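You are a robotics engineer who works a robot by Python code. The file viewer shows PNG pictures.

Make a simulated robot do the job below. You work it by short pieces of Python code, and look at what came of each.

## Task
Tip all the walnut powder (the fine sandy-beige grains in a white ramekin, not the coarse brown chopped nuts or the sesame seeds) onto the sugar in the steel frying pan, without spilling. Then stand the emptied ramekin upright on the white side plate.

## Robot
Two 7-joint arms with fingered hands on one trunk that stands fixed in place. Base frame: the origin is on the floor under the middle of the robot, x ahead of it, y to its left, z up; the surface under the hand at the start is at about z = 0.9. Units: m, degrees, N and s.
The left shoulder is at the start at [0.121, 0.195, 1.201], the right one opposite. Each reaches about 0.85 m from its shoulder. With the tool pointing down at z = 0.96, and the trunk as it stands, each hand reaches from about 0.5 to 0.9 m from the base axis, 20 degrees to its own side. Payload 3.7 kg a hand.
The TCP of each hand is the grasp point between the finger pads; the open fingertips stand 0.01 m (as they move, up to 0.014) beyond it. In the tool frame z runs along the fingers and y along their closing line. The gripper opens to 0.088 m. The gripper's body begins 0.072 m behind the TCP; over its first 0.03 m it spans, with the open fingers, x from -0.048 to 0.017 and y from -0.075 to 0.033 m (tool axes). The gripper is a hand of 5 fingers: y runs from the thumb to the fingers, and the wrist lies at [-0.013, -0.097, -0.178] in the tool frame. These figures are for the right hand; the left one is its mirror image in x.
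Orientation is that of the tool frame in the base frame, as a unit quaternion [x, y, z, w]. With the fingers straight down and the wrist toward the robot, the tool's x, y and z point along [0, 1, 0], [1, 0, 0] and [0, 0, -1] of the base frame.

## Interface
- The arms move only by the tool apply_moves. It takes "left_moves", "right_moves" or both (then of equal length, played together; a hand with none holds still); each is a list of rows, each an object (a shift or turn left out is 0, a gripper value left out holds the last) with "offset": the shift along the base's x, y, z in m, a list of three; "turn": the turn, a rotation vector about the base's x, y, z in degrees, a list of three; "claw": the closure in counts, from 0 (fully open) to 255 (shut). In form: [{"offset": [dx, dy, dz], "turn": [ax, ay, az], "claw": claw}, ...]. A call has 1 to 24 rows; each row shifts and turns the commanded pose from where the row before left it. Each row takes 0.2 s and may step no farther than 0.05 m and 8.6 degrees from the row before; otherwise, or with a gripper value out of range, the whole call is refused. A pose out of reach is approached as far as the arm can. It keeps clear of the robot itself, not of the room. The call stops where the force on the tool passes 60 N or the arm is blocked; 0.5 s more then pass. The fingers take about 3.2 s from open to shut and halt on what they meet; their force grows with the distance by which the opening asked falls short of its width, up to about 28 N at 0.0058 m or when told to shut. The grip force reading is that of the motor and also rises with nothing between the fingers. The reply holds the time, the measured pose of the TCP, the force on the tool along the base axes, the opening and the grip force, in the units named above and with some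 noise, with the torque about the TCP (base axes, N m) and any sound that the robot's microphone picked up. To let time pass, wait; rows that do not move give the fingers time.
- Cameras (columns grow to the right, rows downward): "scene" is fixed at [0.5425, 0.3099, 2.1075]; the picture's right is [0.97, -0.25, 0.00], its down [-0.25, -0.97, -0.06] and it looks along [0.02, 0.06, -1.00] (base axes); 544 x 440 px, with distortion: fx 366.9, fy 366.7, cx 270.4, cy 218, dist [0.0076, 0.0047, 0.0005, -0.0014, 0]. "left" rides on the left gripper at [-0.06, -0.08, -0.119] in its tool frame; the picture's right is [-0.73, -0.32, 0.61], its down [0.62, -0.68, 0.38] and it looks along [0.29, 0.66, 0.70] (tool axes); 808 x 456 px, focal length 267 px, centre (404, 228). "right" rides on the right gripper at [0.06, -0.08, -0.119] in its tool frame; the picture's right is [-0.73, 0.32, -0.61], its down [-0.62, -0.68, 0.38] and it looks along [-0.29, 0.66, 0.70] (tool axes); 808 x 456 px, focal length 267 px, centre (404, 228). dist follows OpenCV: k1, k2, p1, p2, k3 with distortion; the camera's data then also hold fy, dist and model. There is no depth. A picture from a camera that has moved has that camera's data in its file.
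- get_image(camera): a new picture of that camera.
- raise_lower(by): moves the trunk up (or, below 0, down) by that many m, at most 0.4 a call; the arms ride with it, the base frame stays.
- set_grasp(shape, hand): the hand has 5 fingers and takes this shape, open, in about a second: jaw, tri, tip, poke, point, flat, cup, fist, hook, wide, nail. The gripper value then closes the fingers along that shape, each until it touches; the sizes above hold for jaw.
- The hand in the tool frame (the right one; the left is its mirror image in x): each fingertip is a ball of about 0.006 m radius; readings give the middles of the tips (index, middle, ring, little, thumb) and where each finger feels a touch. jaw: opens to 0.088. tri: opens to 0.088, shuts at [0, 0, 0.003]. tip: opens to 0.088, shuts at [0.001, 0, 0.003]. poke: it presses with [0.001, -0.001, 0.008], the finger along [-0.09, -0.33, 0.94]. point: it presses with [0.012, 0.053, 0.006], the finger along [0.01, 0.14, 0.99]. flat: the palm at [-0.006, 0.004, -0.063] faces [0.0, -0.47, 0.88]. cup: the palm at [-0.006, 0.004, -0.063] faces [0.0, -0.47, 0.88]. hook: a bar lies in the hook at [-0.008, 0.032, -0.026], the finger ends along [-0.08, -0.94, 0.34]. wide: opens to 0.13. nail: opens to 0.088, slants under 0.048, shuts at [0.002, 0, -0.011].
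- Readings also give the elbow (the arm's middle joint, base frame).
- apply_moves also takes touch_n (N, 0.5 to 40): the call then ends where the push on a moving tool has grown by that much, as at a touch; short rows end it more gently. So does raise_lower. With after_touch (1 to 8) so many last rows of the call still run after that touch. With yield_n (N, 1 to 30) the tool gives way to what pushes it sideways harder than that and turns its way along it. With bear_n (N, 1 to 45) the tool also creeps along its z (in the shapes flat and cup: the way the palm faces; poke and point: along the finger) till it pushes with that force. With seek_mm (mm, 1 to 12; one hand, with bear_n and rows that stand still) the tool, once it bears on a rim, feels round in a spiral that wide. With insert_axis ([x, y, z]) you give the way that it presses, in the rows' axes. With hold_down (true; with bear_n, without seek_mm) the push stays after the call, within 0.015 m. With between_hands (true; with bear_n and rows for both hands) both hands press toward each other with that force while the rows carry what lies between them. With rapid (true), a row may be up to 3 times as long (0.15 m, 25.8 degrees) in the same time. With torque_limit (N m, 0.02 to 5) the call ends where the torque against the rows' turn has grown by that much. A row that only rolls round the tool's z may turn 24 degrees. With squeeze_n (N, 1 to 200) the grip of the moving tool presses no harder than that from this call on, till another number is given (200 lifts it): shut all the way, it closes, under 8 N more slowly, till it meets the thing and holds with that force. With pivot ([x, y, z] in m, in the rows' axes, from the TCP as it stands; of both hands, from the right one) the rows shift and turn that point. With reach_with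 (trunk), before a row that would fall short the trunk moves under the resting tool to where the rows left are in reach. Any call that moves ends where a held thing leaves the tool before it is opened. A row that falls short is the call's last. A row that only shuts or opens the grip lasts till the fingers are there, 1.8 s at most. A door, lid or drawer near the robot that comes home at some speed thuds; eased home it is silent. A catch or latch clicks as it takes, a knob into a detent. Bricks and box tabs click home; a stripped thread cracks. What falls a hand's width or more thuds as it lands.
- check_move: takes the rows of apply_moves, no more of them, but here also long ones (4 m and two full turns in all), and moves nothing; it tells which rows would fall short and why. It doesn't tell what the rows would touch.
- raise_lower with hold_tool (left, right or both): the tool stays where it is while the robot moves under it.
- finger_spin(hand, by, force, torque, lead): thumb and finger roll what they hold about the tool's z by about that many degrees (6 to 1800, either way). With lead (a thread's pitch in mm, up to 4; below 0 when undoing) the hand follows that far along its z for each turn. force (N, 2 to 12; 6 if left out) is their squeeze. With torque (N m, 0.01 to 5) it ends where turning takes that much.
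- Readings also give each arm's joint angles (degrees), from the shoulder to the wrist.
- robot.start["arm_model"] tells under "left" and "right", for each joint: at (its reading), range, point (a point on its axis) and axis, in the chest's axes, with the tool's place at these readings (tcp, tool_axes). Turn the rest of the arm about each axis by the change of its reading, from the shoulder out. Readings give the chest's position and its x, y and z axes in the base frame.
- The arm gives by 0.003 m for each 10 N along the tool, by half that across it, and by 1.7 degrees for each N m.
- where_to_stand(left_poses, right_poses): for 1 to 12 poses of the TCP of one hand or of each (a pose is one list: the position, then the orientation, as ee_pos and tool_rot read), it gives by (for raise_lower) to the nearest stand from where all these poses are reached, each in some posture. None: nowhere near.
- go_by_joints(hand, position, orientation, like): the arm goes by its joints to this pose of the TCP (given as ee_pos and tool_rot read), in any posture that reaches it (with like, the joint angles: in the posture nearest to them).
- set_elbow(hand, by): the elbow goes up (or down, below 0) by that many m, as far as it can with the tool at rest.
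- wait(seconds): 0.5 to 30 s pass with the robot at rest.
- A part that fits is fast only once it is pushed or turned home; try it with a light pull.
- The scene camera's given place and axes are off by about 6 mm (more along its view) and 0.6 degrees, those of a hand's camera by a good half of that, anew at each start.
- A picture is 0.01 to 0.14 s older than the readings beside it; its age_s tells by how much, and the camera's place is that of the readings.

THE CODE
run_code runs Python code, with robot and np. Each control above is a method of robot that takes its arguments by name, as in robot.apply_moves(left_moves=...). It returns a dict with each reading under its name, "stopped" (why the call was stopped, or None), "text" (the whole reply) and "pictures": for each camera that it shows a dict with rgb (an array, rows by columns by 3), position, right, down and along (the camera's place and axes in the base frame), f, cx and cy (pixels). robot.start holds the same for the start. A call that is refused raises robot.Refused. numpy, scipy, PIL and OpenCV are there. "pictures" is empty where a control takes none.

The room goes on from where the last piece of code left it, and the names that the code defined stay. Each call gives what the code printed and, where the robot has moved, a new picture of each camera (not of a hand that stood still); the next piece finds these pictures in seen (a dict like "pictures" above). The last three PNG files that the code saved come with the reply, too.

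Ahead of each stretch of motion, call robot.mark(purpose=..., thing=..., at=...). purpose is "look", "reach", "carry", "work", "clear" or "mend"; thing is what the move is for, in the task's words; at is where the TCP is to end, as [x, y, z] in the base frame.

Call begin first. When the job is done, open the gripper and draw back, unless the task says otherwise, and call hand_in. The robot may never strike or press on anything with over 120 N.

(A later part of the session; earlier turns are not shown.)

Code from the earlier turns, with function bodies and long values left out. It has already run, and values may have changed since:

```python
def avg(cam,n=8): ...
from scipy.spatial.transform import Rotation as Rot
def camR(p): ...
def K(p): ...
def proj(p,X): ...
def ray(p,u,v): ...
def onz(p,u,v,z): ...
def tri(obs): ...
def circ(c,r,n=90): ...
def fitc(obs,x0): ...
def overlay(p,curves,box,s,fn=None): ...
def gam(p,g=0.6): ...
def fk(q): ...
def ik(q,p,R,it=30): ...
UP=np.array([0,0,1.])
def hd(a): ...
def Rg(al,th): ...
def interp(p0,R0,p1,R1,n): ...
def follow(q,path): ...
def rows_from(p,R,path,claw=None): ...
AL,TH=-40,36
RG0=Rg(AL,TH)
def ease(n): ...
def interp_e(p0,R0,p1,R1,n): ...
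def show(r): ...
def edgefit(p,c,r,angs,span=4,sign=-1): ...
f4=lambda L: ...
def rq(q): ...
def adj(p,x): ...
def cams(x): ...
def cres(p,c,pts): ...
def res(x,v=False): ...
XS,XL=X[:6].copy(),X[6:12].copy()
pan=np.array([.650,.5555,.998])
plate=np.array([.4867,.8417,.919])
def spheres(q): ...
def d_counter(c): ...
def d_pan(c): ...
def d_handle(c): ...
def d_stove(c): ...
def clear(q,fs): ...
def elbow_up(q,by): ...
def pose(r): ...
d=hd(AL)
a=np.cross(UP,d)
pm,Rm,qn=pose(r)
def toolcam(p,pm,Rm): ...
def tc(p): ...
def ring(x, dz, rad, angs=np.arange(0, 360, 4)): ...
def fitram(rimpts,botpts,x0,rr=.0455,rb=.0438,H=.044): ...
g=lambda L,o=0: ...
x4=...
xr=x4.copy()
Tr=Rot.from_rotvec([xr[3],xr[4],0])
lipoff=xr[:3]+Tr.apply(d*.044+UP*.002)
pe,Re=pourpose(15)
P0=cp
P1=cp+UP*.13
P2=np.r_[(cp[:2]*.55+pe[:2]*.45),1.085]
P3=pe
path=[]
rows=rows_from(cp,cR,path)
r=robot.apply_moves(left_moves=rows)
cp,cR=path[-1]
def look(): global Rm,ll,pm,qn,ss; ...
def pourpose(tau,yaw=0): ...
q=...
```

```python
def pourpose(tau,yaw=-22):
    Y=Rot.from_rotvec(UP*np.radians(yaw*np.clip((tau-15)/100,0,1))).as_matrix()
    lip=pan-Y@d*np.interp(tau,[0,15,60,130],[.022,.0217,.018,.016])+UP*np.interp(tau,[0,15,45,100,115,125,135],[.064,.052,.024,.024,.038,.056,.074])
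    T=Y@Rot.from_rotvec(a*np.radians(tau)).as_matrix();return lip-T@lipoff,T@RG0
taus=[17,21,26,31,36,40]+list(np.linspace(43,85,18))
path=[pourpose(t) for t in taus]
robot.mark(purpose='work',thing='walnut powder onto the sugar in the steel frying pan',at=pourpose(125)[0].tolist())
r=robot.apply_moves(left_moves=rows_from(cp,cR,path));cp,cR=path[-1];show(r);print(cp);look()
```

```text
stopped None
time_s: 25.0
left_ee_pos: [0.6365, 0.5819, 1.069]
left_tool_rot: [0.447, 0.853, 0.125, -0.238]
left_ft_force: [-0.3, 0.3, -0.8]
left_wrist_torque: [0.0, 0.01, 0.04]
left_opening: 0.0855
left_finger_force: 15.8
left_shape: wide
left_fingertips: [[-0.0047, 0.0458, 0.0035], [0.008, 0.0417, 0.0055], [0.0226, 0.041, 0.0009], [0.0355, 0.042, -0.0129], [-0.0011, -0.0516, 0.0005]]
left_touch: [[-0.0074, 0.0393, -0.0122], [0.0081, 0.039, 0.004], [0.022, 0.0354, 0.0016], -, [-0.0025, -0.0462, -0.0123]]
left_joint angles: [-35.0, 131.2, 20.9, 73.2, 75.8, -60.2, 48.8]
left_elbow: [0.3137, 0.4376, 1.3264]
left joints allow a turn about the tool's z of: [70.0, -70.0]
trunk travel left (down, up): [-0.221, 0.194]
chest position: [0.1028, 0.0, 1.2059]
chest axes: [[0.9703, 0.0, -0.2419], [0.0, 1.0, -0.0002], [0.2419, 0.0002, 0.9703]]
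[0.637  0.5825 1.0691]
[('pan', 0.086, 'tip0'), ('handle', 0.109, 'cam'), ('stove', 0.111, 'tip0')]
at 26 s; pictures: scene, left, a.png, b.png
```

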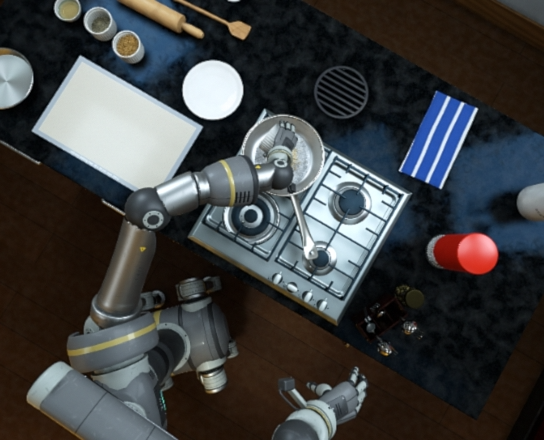

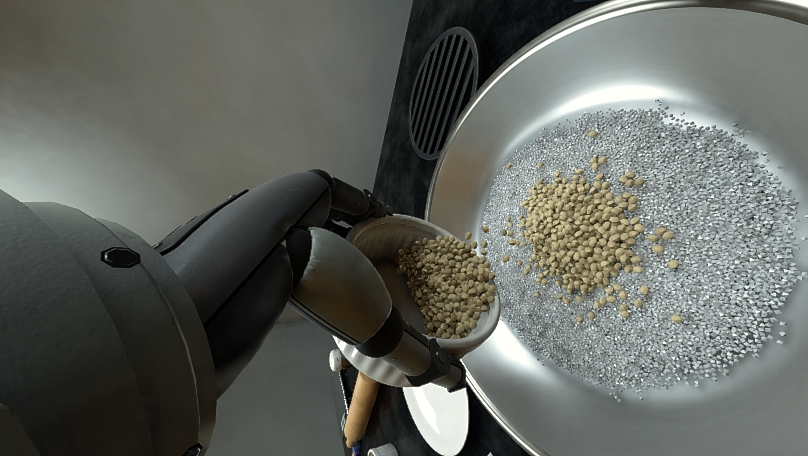

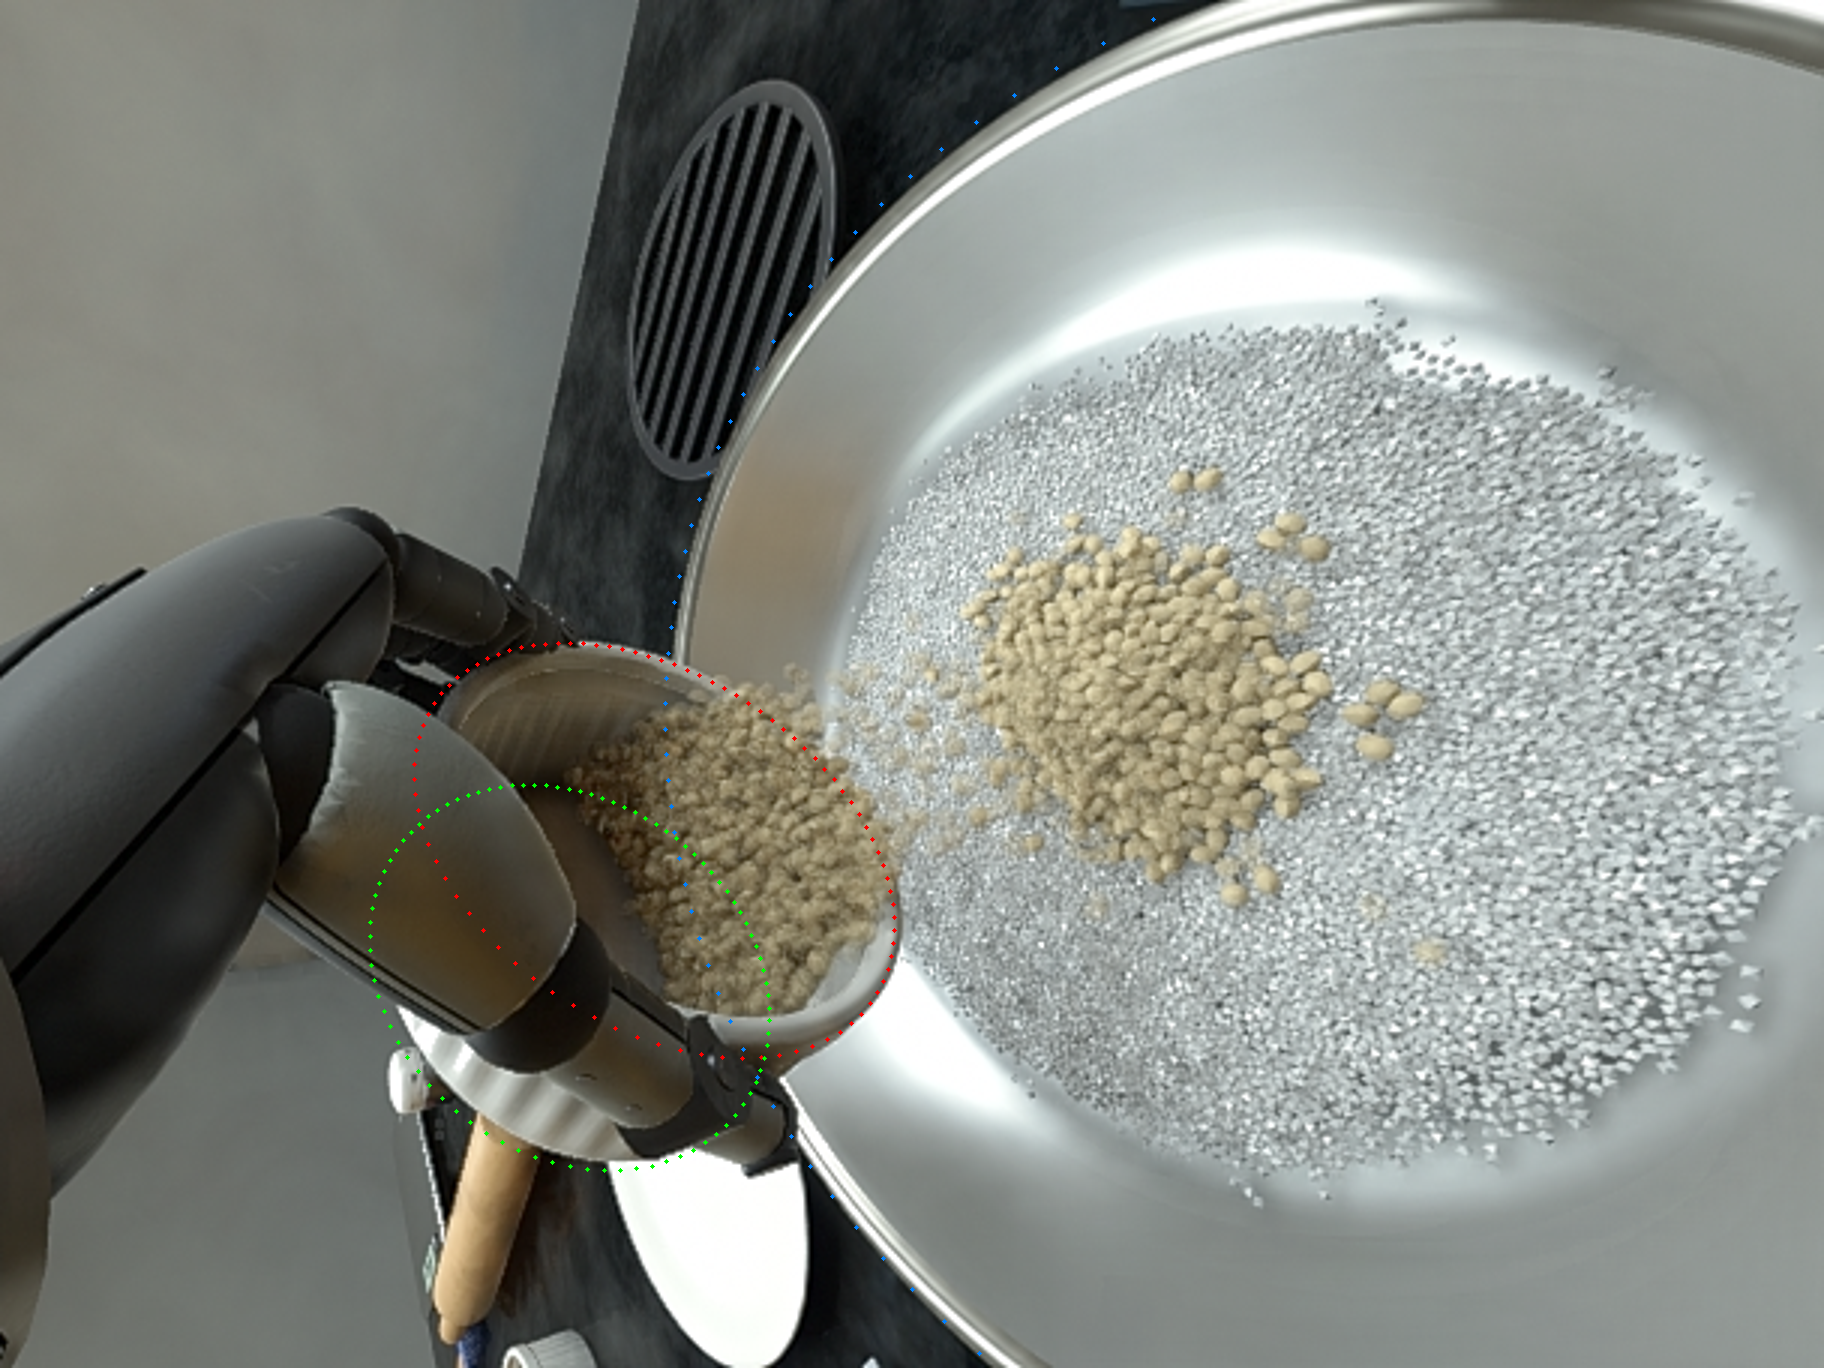

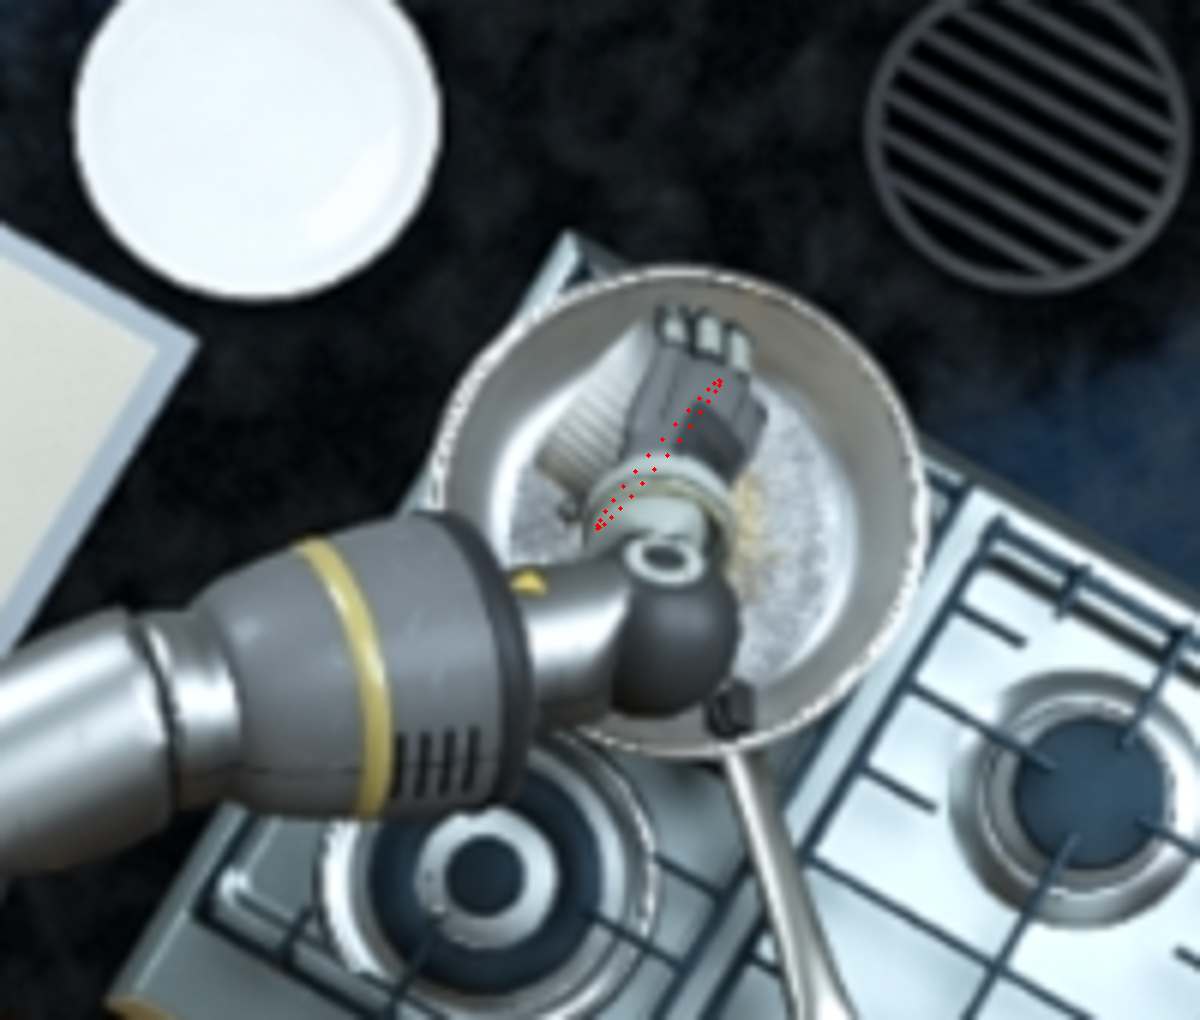

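```python
taus=list(np.linspace(87.5,122,14))
path=[pourpose(t) for t in taus];path+=[path[-1]]*4
rows=rows_from(cp,cR,path);print(robot.check_move(left_moves=rows)['text'].split('\n')[0])
r=robot.apply_moves(left_moves=rows);cp,cR=path[-1];show(r);print(cp);look()
overlay(gam(ll,.5),[],(300,180,560,400),5,'c.png');
```

```text
every row is in reach
stopped None
time_s: 30.5
left_ee_pos: [0.6554, 0.5542, 1.0949]
left_tool_rot: [0.426, 0.71, 0.29, -0.481]
left_ft_force: [0.3, 1.2, -1.1]
left_mean force: [0.14, -0.23, -2.2]
left_wrist_torque: [-0.01, -0.04, 0.0]
left_opening: 0.0847
left_finger_force: 15.6
left_shape: wide
left_fingertips: [[-0.005, 0.0452, 0.0034], [0.0091, 0.0423, 0.0037], [0.0226, 0.041, 0.0009], [0.0355, 0.042, -0.0129], [-0.0011, -0.0516, 0.0005]]
left_touch: [[-0.0072, 0.0404, -0.0106], [0.0093, 0.0392, 0.0045], [0.0226, 0.0362, 0.0025], -, [-0.0017, -0.0456, -0.0121]]
left_joint angles: [-47.8, 140.1, 29.5, 72.6, 52.5, -81.8, 41.2]
left_elbow: [0.3662, 0.3961, 1.3034]
left joints allow a turn about the tool's z of: [70.0, -50.0]
trunk travel left (down, up): [-0.221, 0.194]
chest position: [0.1025, -0.0001, 1.2062]
chest axes: [[0.9705, 0.0, -0.241], [0.0, 1.0, -0.0001], [0.241, 0.0001, 0.9705]]
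[0.6551 0.5556 1.0937]
[('pan', 0.069, 'cam'), ('handle', 0.034, 'cam'), ('stove', 0.109, 'cam')]
at 31 s; pictures: scene, left, a.png, b.png, c.png
```

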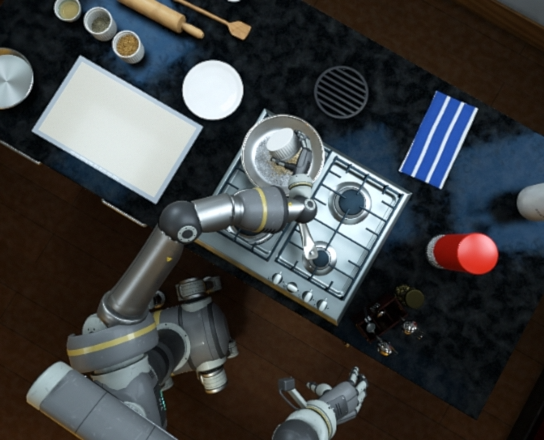

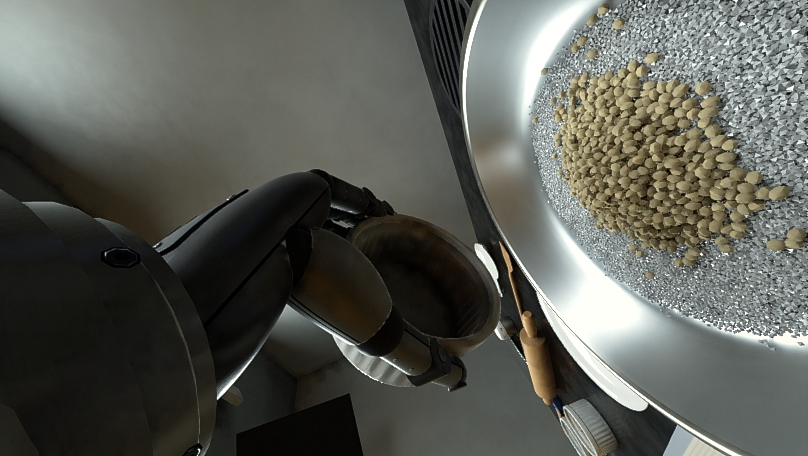

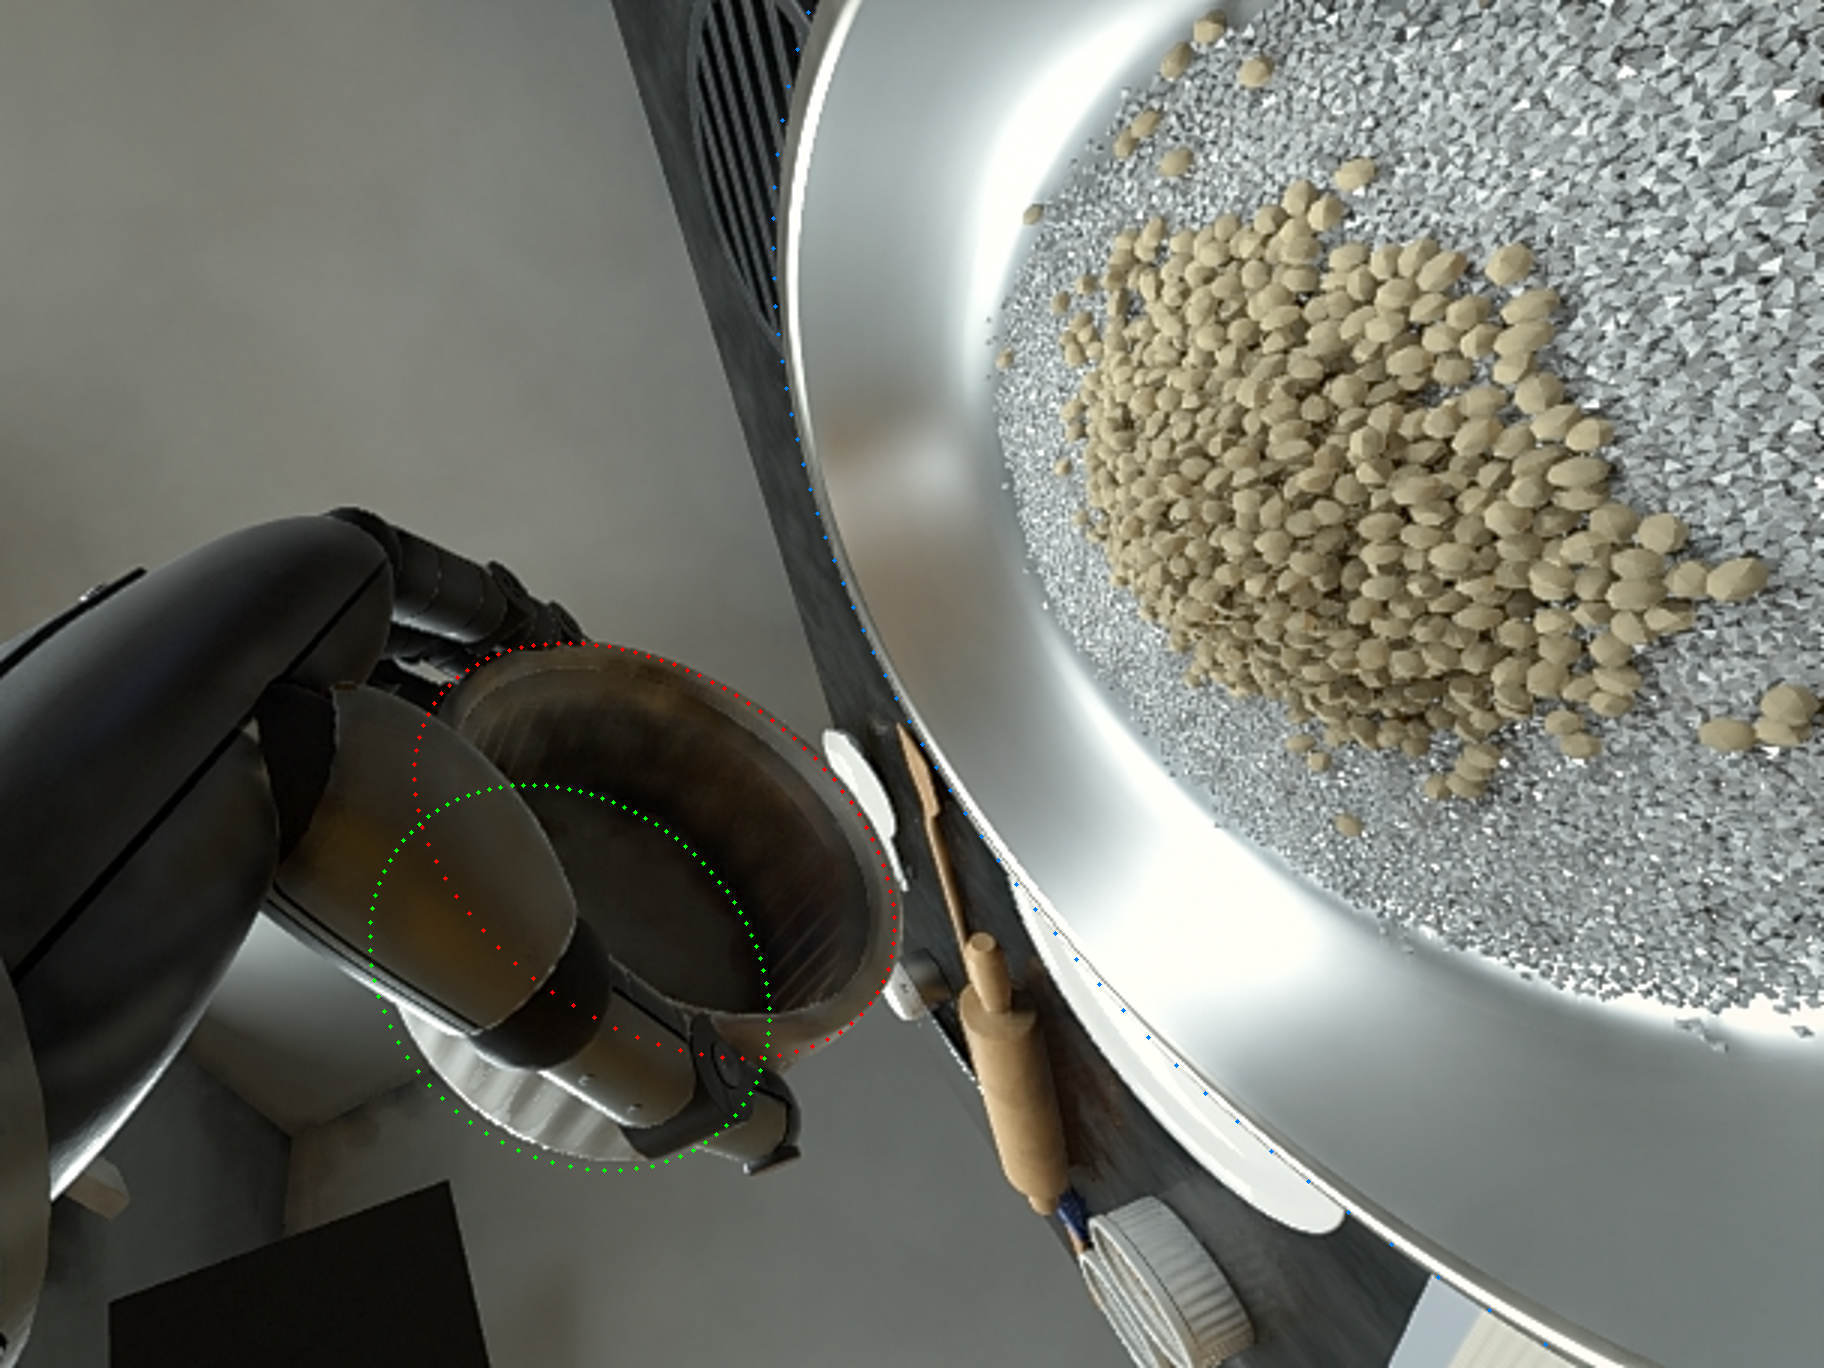

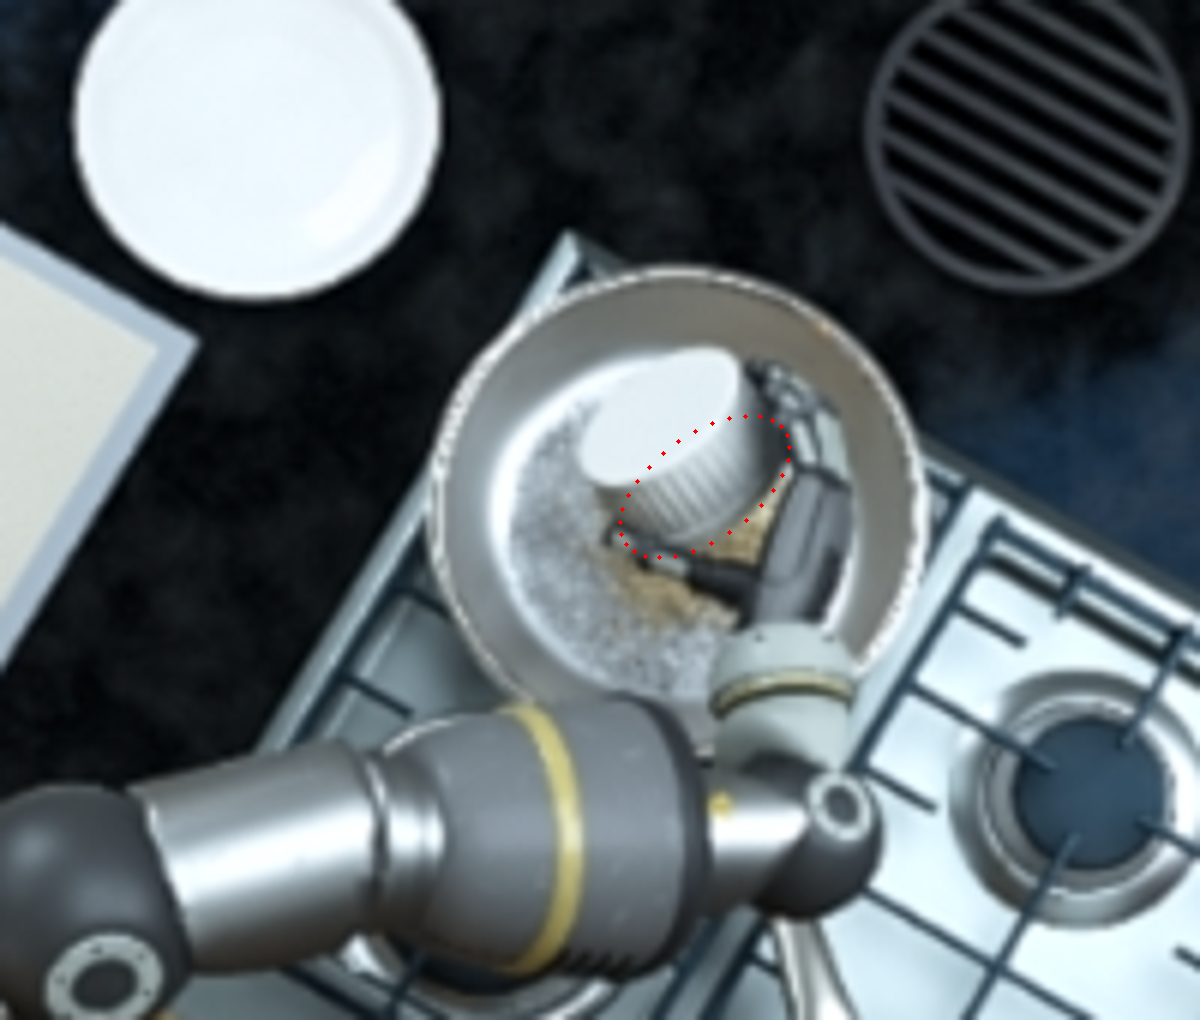

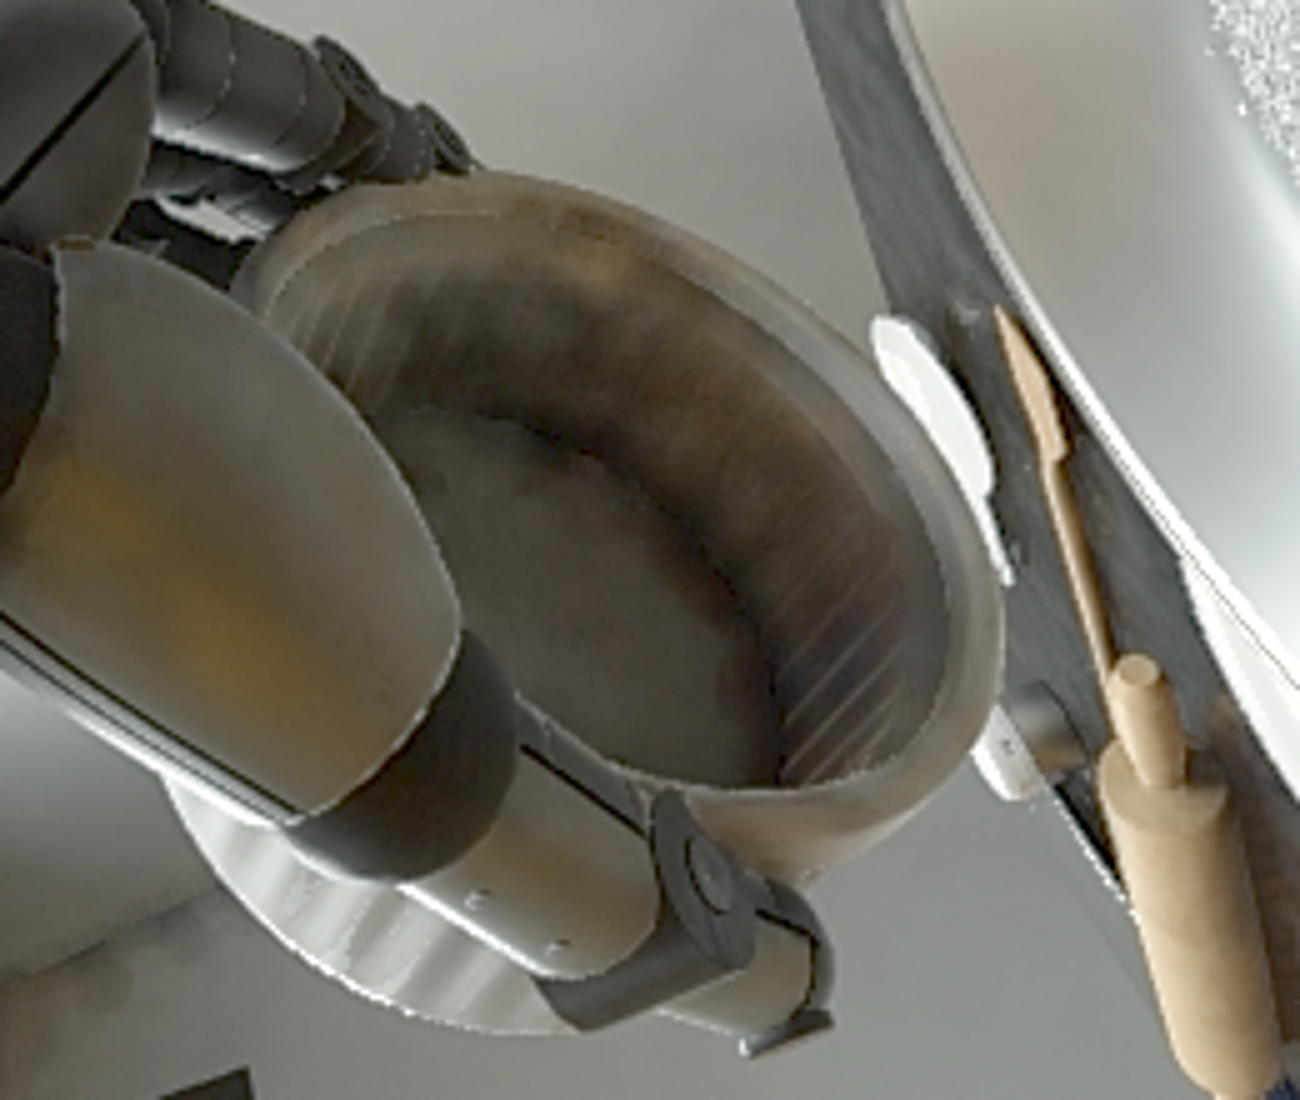

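```python
g5=lambda L:[(300+u/5-.5,180+v/5-.5) for u,v in L]
xr,e=fitram(g5([(232,288),(275,238),(490,170),(620,198),(770,280),(900,395),(985,520),(1004,630),(975,750),(900,818)]),g5([(165,785),(215,885),(300,962),(400,1013),(530,1035)]),xr)
n=Rot.from_rotvec([xr[3],xr[4],0]).apply(UP);print(xr,e,'lean fwd,left',np.degrees(n@d),np.degrees(n@a))
ALP=10
def held(al,tau,roll=0):
    return Rot.from_rotvec(UP*np.radians(al-AL)).as_matrix()@Rot.from_rotvec(d*np.radians(roll)).as_matrix()@Rot.from_rotvec(a*np.radians(tau)).as_matrix()@RG0
RP=held(ALP,-4,1)
bot=ring(xr,-.046,.044)@RP.T
pp=np.r_[plate[:2]-bot.mean(0)[:2],.906-bot[:,2].min()];print(pp)
pe=pp+UP*.04
P0=cp;P1=cp+np.array([-.04,.05,.015]);P2=pe+np.array([.01,-.02,.15]);P3=pe
path=[]
for s_ in ease(24):
    u=s_**1.35
    p=(1-u)**3*P0+3*(1-u)**2*u*P1+3*(1-u)*u**2*P2+u**3*P3
    path.append((p,held(-62+(ALP+62)*s_**1.3,122-126*min(1,s_/.92),s_)))
q=qn
for p,R in path:
    q,e=ik(q,p,R);B=p+np.vstack([ring(xr,-.046,.044),ring(xr,0,.045)])@R.T
    print(p,q.round(),round(e,4),clear(q,[d_pan,d_handle,d_counter]),'ram',round(min(d_pan(b) for b in B),3),round(B[:,2].min(),3))
rows=rows_from(cp,cR,path);print(max(np.linalg.norm(x['turn']) for x in rows),max(np.linalg.norm(x['offset']) for x in rows))
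print(robot.check_move(left_moves=rows)['text']);q,e=ik(q,pp,RP);print(q.round(),clear(q,[d_counter]))
```

```text
[ 0.0021 -0.0071  0.0129  0.0859  0.1201] [-0.1 -0.9  0.4  0.4 -0.7 -0.4  1.1 -0.   0.1 -0.3 -0.3  1.4  0.6 -0.2 -1.2] lean fwd,left 8.405492763457259 0.6515223331982386
[0.4843 0.8454 0.9421]
[0.6547 0.5562 1.0938] [-48. 139.  30.  72.  53. -81.  41.] 0.0001 [('pan', 0.072, 'cam'), ('handle', 0.038, 'cam'), ('counter', 0.164, 'cam')] ram 0.103 1.047
[0.6532 0.5581 1.0944] [-47. 138.  32.  72.  55. -80.  41.] 0.0 [('pan', 0.081, 'cam'), ('handle', 0.049, 'cam'), ('counter', 0.175, 'cam')] ram 0.1 1.046
[0.6501 0.5623 1.0955] [-46. 136.  34.  71.  58. -79.  42.] 0.0 [('pan', 0.095, 'cam'), ('handle', 0.066, 'cam'), ('counter', 0.191, 'cam')] ram 0.095 1.046
[0.6459 0.5681 1.0968] [-44. 133.  35.  71.  61. -78.  42.] 0.0 [('pan', 0.108, 'tip0'), ('handle', 0.084, 'cam'), ('counter', 0.207, 'cam')] ram 0.089 1.046
[0.6409 0.5754 1.0982] [-43. 131.  37.  70.  63. -76.  43.] 0.0 [('pan', 0.107, 'tip0'), ('handle', 0.103, 'cam'), ('counter', 0.224, 'cam')] ram 0.083 1.047
[0.6349 0.5843 1.0998] [-42. 128.  39.  69.  66. -75.  44.] 0.0 [('pan', 0.106, 'tip0'), ('handle', 0.122, 'cam'), ('counter', 0.229, 'palm')] ram 0.077 1.049
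[0.6281 0.5949 1.1013] [-41. 125.  40.  69.  68. -74.  45.] 0.0 [('pan', 0.103, 'tip0'), ('handle', 0.141, 'cam'), ('counter', 0.234, 'palm')] ram 0.07 1.051
[0.6204 0.6072 1.1026] [-39. 121.  41.  68.  69. -73.  46.] 0.0 [('pan', 0.099, 'tip0'), ('handle', 0.161, 'cam'), ('counter', 0.239, 'palm')] ram 0.063 1.053
[0.6119 0.6209 1.1038] [-38. 118.  43.  68.  71. -72.  47.] 0.0 [('pan', 0.096, 'tip0'), ('handle', 0.179, 'cam'), ('counter', 0.241, 'palm')] ram 0.056 1.051
[0.6027 0.6362 1.1045] [-37. 114.  44.  67.  72. -70.  49.] 0.0 [('pan', 0.094, 'tip0'), ('handle', 0.192, 'tip4'), ('counter', 0.243, 'palm')] ram 0.05 1.049
[0.5928 0.6528 1.1047] [-35. 111.  45.  67.  73. -68.  50.] 0.0 [('pan', 0.095, 'tip0'), ('handle', 0.207, 'tip4'), ('counter', 0.243, 'palm')] ram 0.047 1.048
[0.5823 0.6705 1.1042] [-34. 107.  46.  66.  73. -66.  52.] 0.0 [('pan', 0.095, 'tip4'), ('handle', 0.223, 'tip4'), ('counter', 0.242, 'palm')] ram 0.047 1.046
[0.5714 0.6892 1.1028] [-32. 103.  47.  66.  74. -64.  53.] 0.0 [('pan', 0.094, 'tip4'), ('handle', 0.239, 'tip4'), ('counter', 0.238, 'palm')] ram 0.05 1.045
[0.5603 0.7085 1.1003] [-31.  99.  48.  65.  74. -61.  55.] 0.0 [('pan', 0.095, 'tip4'), ('handle', 0.256, 'tip4'), ('counter', 0.233, 'palm')] ram 0.057 1.043
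[0.5491 0.7282 1.0964] [-30.  96.  49.  64.  74. -58.  57.] 0.0 [('pan', 0.099, 'tip4'), ('handle', 0.274, 'tip4'), ('counter', 0.226, 'palm')] ram 0.067 1.04
[0.538  0.7478 1.0909] [-30.  92.  49.  64.  73. -54.  60.] 0.0 [('pan', 0.104, 'tip4'), ('handle', 0.291, 'tip4'), ('counter', 0.216, 'palm')] ram 0.078 1.036
[0.5272 0.767  1.0835] [-29.  89.  50.  63.  73. -49.  63.] 0.0 [('pan', 0.111, 'tip4'), ('handle', 0.308, 'tip4'), ('counter', 0.203, 'palm')] ram 0.091 1.031
[0.517  0.7854 1.074 ] [-29.  86.  49.  63.  73. -44.  66.] 0.0 [('pan', 0.119, 'tip4'), ('handle', 0.324, 'tip4'), ('counter', 0.187, 'palm')] ram 0.104 1.024
[0.5076 0.8023 1.062 ] [-30.  83.  48.  62.  72. -37.  71.] 0.0 [('pan', 0.127, 'tip4'), ('handle', 0.339, 'tip4'), ('counter', 0.169, 'palm')] ram 0.117 1.016
[0.4993 0.8174 1.0471] [-30.  81.  45.  62.  70. -29.  79.] 0.0001 [('pan', 0.135, 'tip4'), ('handle', 0.352, 'tip4'), ('counter', 0.147, 'palm')] ram 0.129 1.005
[0.4924 0.8301 1.0291] [-30.  80.  40.  61.  63. -20.  93.] 0.0 [('pan', 0.142, 'tip4'), ('handle', 0.363, 'tip4'), ('counter', 0.121, 'palm')] ram 0.141 0.992
[0.4873 0.8396 1.0076] [-25.  80.  30.  59.  48. -17. 112.] 0.0 [('pan', 0.148, 'tip4'), ('handle', 0.369, 'cam'), ('counter', 0.098, 'palm')] ram 0.15 0.972
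[0.485  0.8439 0.991 ] [-17.  80.  21.  58.  38. -18. 123.] 0.0 [('pan', 0.152, 'tip4'), ('handle', 0.363, 'cam'), ('counter', 0.081, 'palm')] ram 0.153 0.955
[0.4843 0.8454 0.9821] [-12.  79.  17.  58.  34. -19. 126.] 0.0 [('pan', 0.154, 'tip4'), ('handle', 0.36, 'cam'), ('counter', 0.072, 'palm')] ram 0.155 0.946
7.401762387070519 0.02412738973158681
every row is in reach
left fingertips at the last pose, as now bent (base frame): [[0.481, 0.89, 0.986], [0.475, 0.886, 0.974], [0.465, 0.884, 0.963], [0.447, 0.881, 0.961], [0.493, 0.794, 0.983]]
[  2.  76.   2.  53.  27. -15. 131.] [('counter', 0.032, 'palm')]
at 31 s; pictures: scene
```

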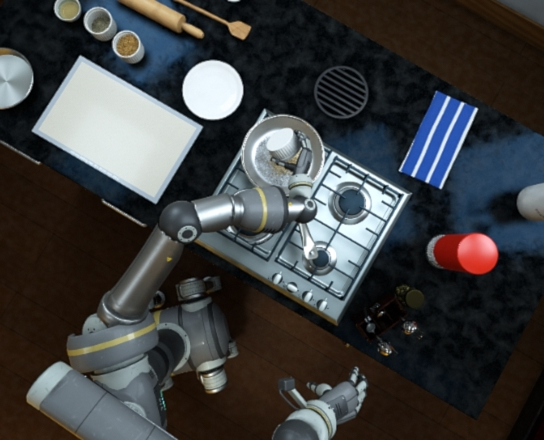

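```python
ALP=2
RP=held(ALP,-4.5,1)
bot=ring(xr,-.046,.044)@RP.T
pp=np.r_[plate[:2]-bot.mean(0)[:2],.906-bot[:,2].min()]
pe=pp+UP*.03
P0=cp;P1=cp+np.array([-.04,.05,.005]);P2=pe+np.array([.01,-.02,.15]);P3=pe
path=[]
for s_ in ease(24):
    u=s_**1.25
    p=(1-u)**3*P0+3*(1-u)**2*u*P1+3*(1-u)*u**2*P2+u**3*P3
    path.append((p,held(-62+(ALP+62)*s_**1.3,122-126.5*min(1,s_/.94),s_)))
q=qn;mn=1
for p,R in path:
    q,e=ik(q,p,R);B=p+np.vstack([ring(xr,-.046,.044),ring(xr,0,.045)])@R.T;mn=min(mn,min(d_pan(b) for b in B))
rows=rows_from(cp,cR,path);t=robot.check_move(left_moves=rows)['text'];print(q.round(),mn,t)
assert t.startswith('every') and mn>.03
robot.mark(purpose='carry',thing='emptied ramekin to the white side plate',at=pp.tolist())
r=robot.apply_moves(left_moves=rows);cp,cR=path[-1];show(r);print(cp)
pm,Rm,qn=pose(r);ll=avg('left',4);ss=avg('scene',4)
overlay(tc(ll),[ring(xr,0,.0455),ring(xr,-.044,.0438),(circ(plate,.1)-pm)@Rm],(200,100,700,456),3,'a.png')
overlay(adj(ss,XS),[pm+ring(xr,0,.0455)[::3]@Rm.T],(140,40,340,210),6,'b.png');print(clear(qn,[d_counter,d_pan]))
```

```text
[  3.  88. -20.  50. 127.   1.  51.] 0.040595432645853954 every row is in reach
left fingertips at the last pose, as now bent (base frame): [[0.488, 0.89, 0.976], [0.481, 0.887, 0.963], [0.471, 0.886, 0.953], [0.453, 0.886, 0.95], [0.486, 0.793, 0.972]]
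stopped None
time_s: 36.5
left_ee_pos: [0.4847, 0.8459, 0.9727]
left_tool_rot: [-0.012, 0.872, 0.015, 0.489]
left_ft_force: [0.8, 0.9, -1.8]
left_wrist_torque: [0.0, 0.03, -0.01]
left_opening: 0.0847
left_finger_force: 16.3
left_shape: wide
left_fingertips: [[-0.005, 0.0452, 0.0034], [0.0091, 0.0423, 0.0037], [0.0226, 0.041, 0.0009], [0.0355, 0.042, -0.0129], [0.0005, -0.0516, -0.0005]]
left_touch: [[-0.0072, 0.0406, -0.0109], [0.0094, 0.0392, 0.0046], [0.0218, 0.0374, 0.0014], -, [-0.0016, -0.0463, -0.0121]]
left_joint angles: [-5.3, 88.2, -12.4, 51.3, 128.3, 1.3, 50.6]
left_elbow: [0.1445, 0.5271, 1.1732]
left joints allow a turn about the tool's z of: [0.0, 0.0]
trunk travel left (down, up): [-0.221, 0.194]
chest position: [0.1027, 0.0001, 1.2063]
chest axes: [[0.9705, -0.0001, -0.241], [0.0, 1.0, -0.0002], [0.241, 0.0002, 0.9705]]
[0.4845 0.8457 0.9717]
[('counter', 0.063, 'palm'), ('pan', 0.158, 'tip4')]
at 37 s; pictures: scene, left, a.png, b.png
```

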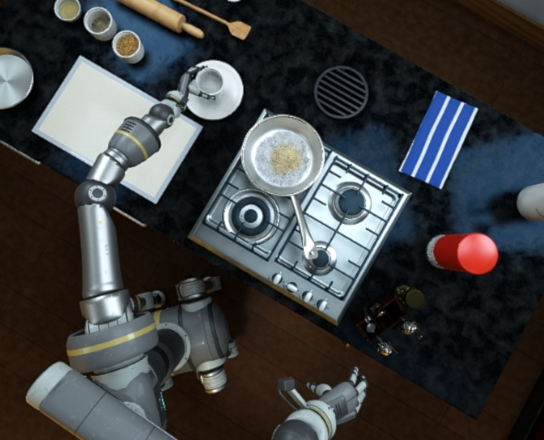

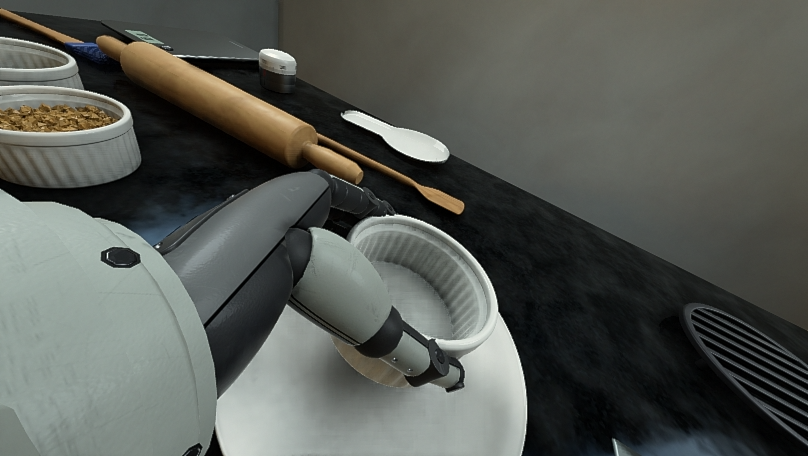

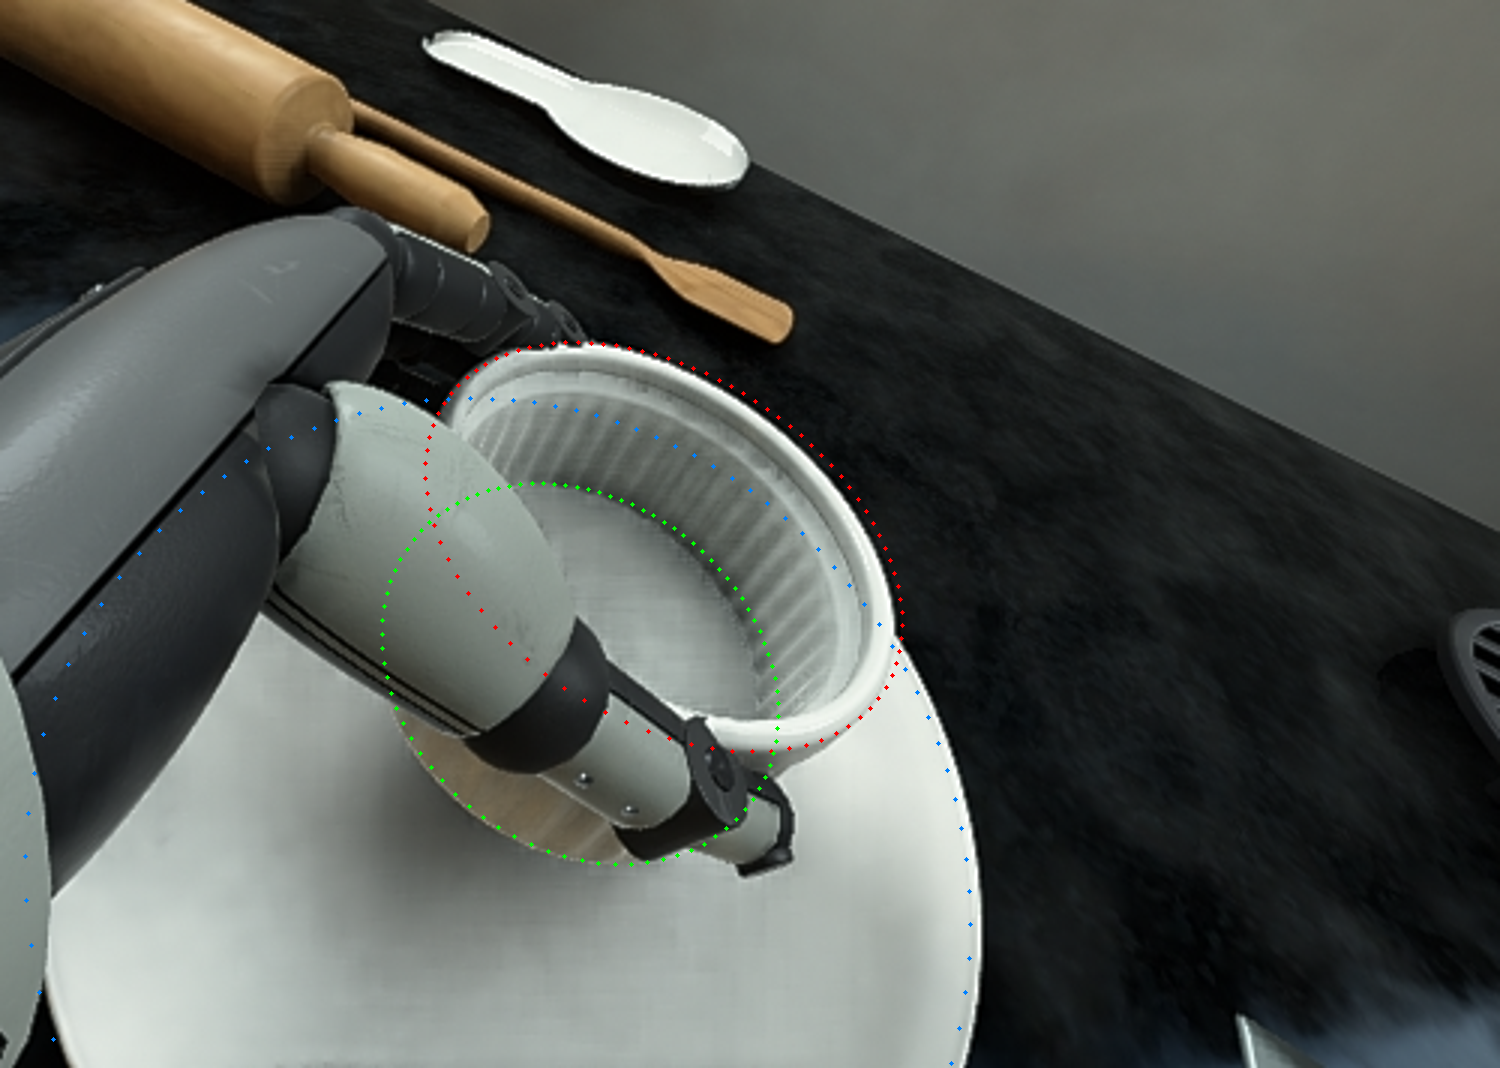

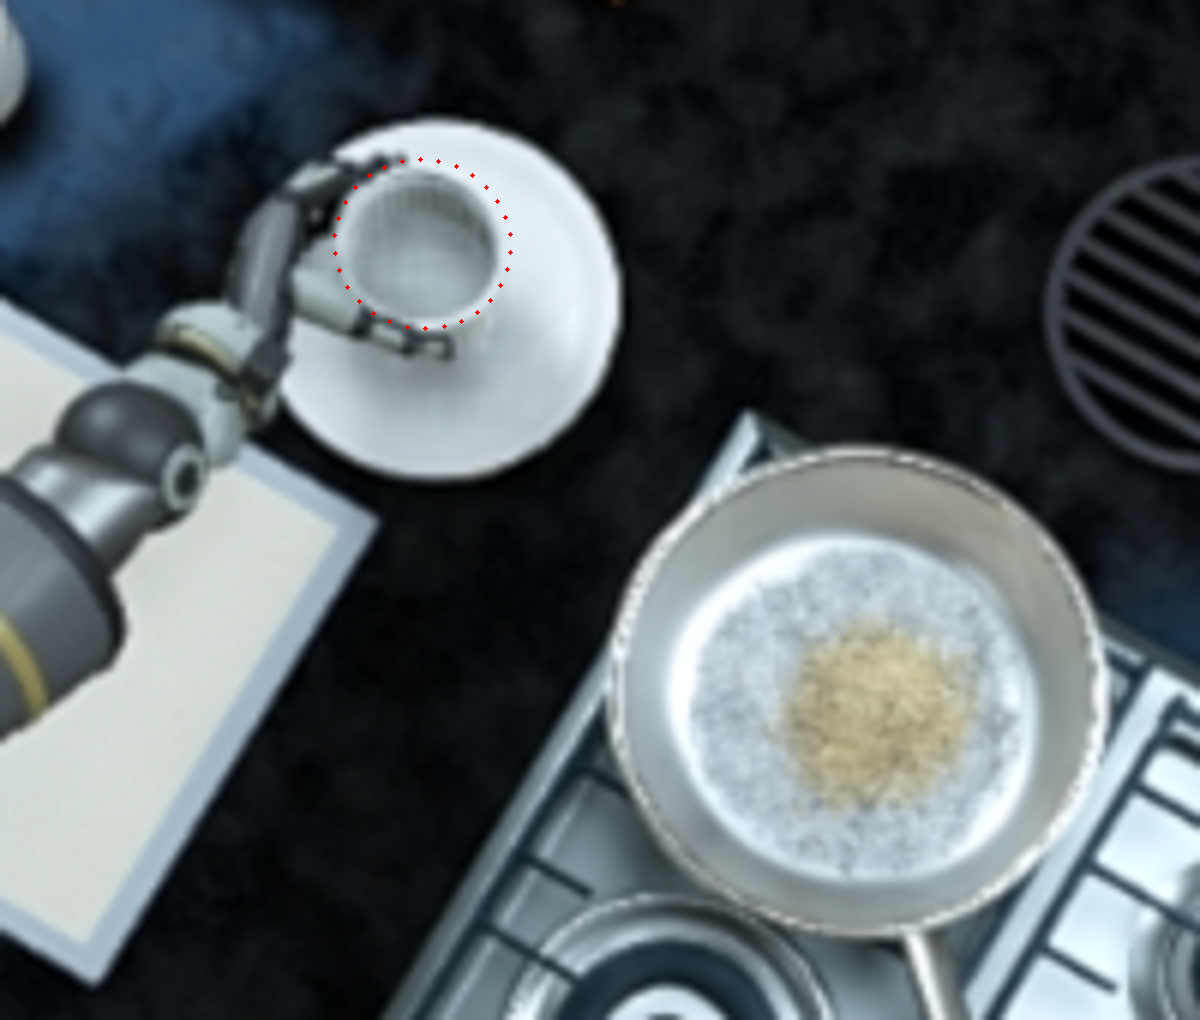

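```python
rows=[{'offset':[0,-.0007,-.007]}]*3+[{'offset':[0,0,-.003]}]*7
t=robot.check_move(left_moves=rows)['text'];print(t)
assert t.startswith('every')
r=robot.apply_moves(left_moves=rows,touch_n=3);show(r)
pm,Rm,qn=pose(r);ll=avg('left',4)
B=pm+ring(xr,-.046,.044)@Rm.T;print('bottom z',B[:,2].min(),B[:,2].max());print(pm+np.array(r['left_fingertips'])@Rm.T)
overlay(tc(ll),[ring(xr,0,.0455),ring(xr,-.044,.0438),(circ(plate,.1)-pm)@Rm],(150,100,650,456),3,'a.png');print(clear(qn,[d_counter,d_pan]))
```

```text
every row is in reach
left fingertips at the last pose, as now bent (base frame): [[0.488, 0.888, 0.934], [0.481, 0.885, 0.921], [0.471, 0.884, 0.911], [0.453, 0.884, 0.908], [0.486, 0.791, 0.93]]
stopped stopped in row 8 (left hand): the force on the tool changed by as much as was asked; the commanded pose now lies on the row's line, as far along as the tool got
time_s: 39.0
left_ee_pos: [0.4836, 0.8441, 0.9429]
left_tool_rot: [-0.01, 0.872, 0.015, 0.49]
left_ft_force: [0.9, -0.7, -0.6]
left_wrist_torque: [0.01, -0.05, 0.0]
left_opening: 0.0865
left_finger_force: 15.5
left_shape: wide
left_fingertips: [[-0.0047, 0.0479, 0.0027], [0.0091, 0.0423, 0.0037], [0.0225, 0.0403, 0.0014], [0.0355, 0.042, -0.0129], [-0.0017, -0.0525, 0.0]]
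left_touch: [[-0.0056, 0.0379, -0.0141], [0.0094, 0.0382, 0.0042], [0.0219, 0.0351, 0.0027], -, [-0.0017, -0.0466, -0.0108]]
left_joint angles: [7.9, 81.9, -19.0, 47.7, 124.7, -0.2, 45.6]
left_elbow: [0.1445, 0.5205, 1.1433]
left joints allow a turn about the tool's z of: [0.0, 0.0]
trunk travel left (down, up): [-0.221, 0.194]
chest position: [0.1025, 0.0011, 1.2063]
chest axes: [[0.9706, 0.0, -0.2405], [0.0, 1.0, -0.0001], [0.2405, 0.0001, 0.9706]]
stopped in row 8 (left hand): the force on the tool changed by as much as was asked; the commanded pose now lies on the row's line, as far along as the tool got
bottom z 0.9073884086405598 0.9131687806637101
[[0.4868 0.8921 0.9463]
 [0.4807 0.8865 0.9339]
 [0.4718 0.8844 0.9236]
 [0.4528 0.8855 0.92  ]
 [0.4862 0.7916 0.9435]]
[('counter', 0.033, 'palm'), ('pan', 0.165, 'tip4')]
at 39 s; pictures: scene, left, a.png
```

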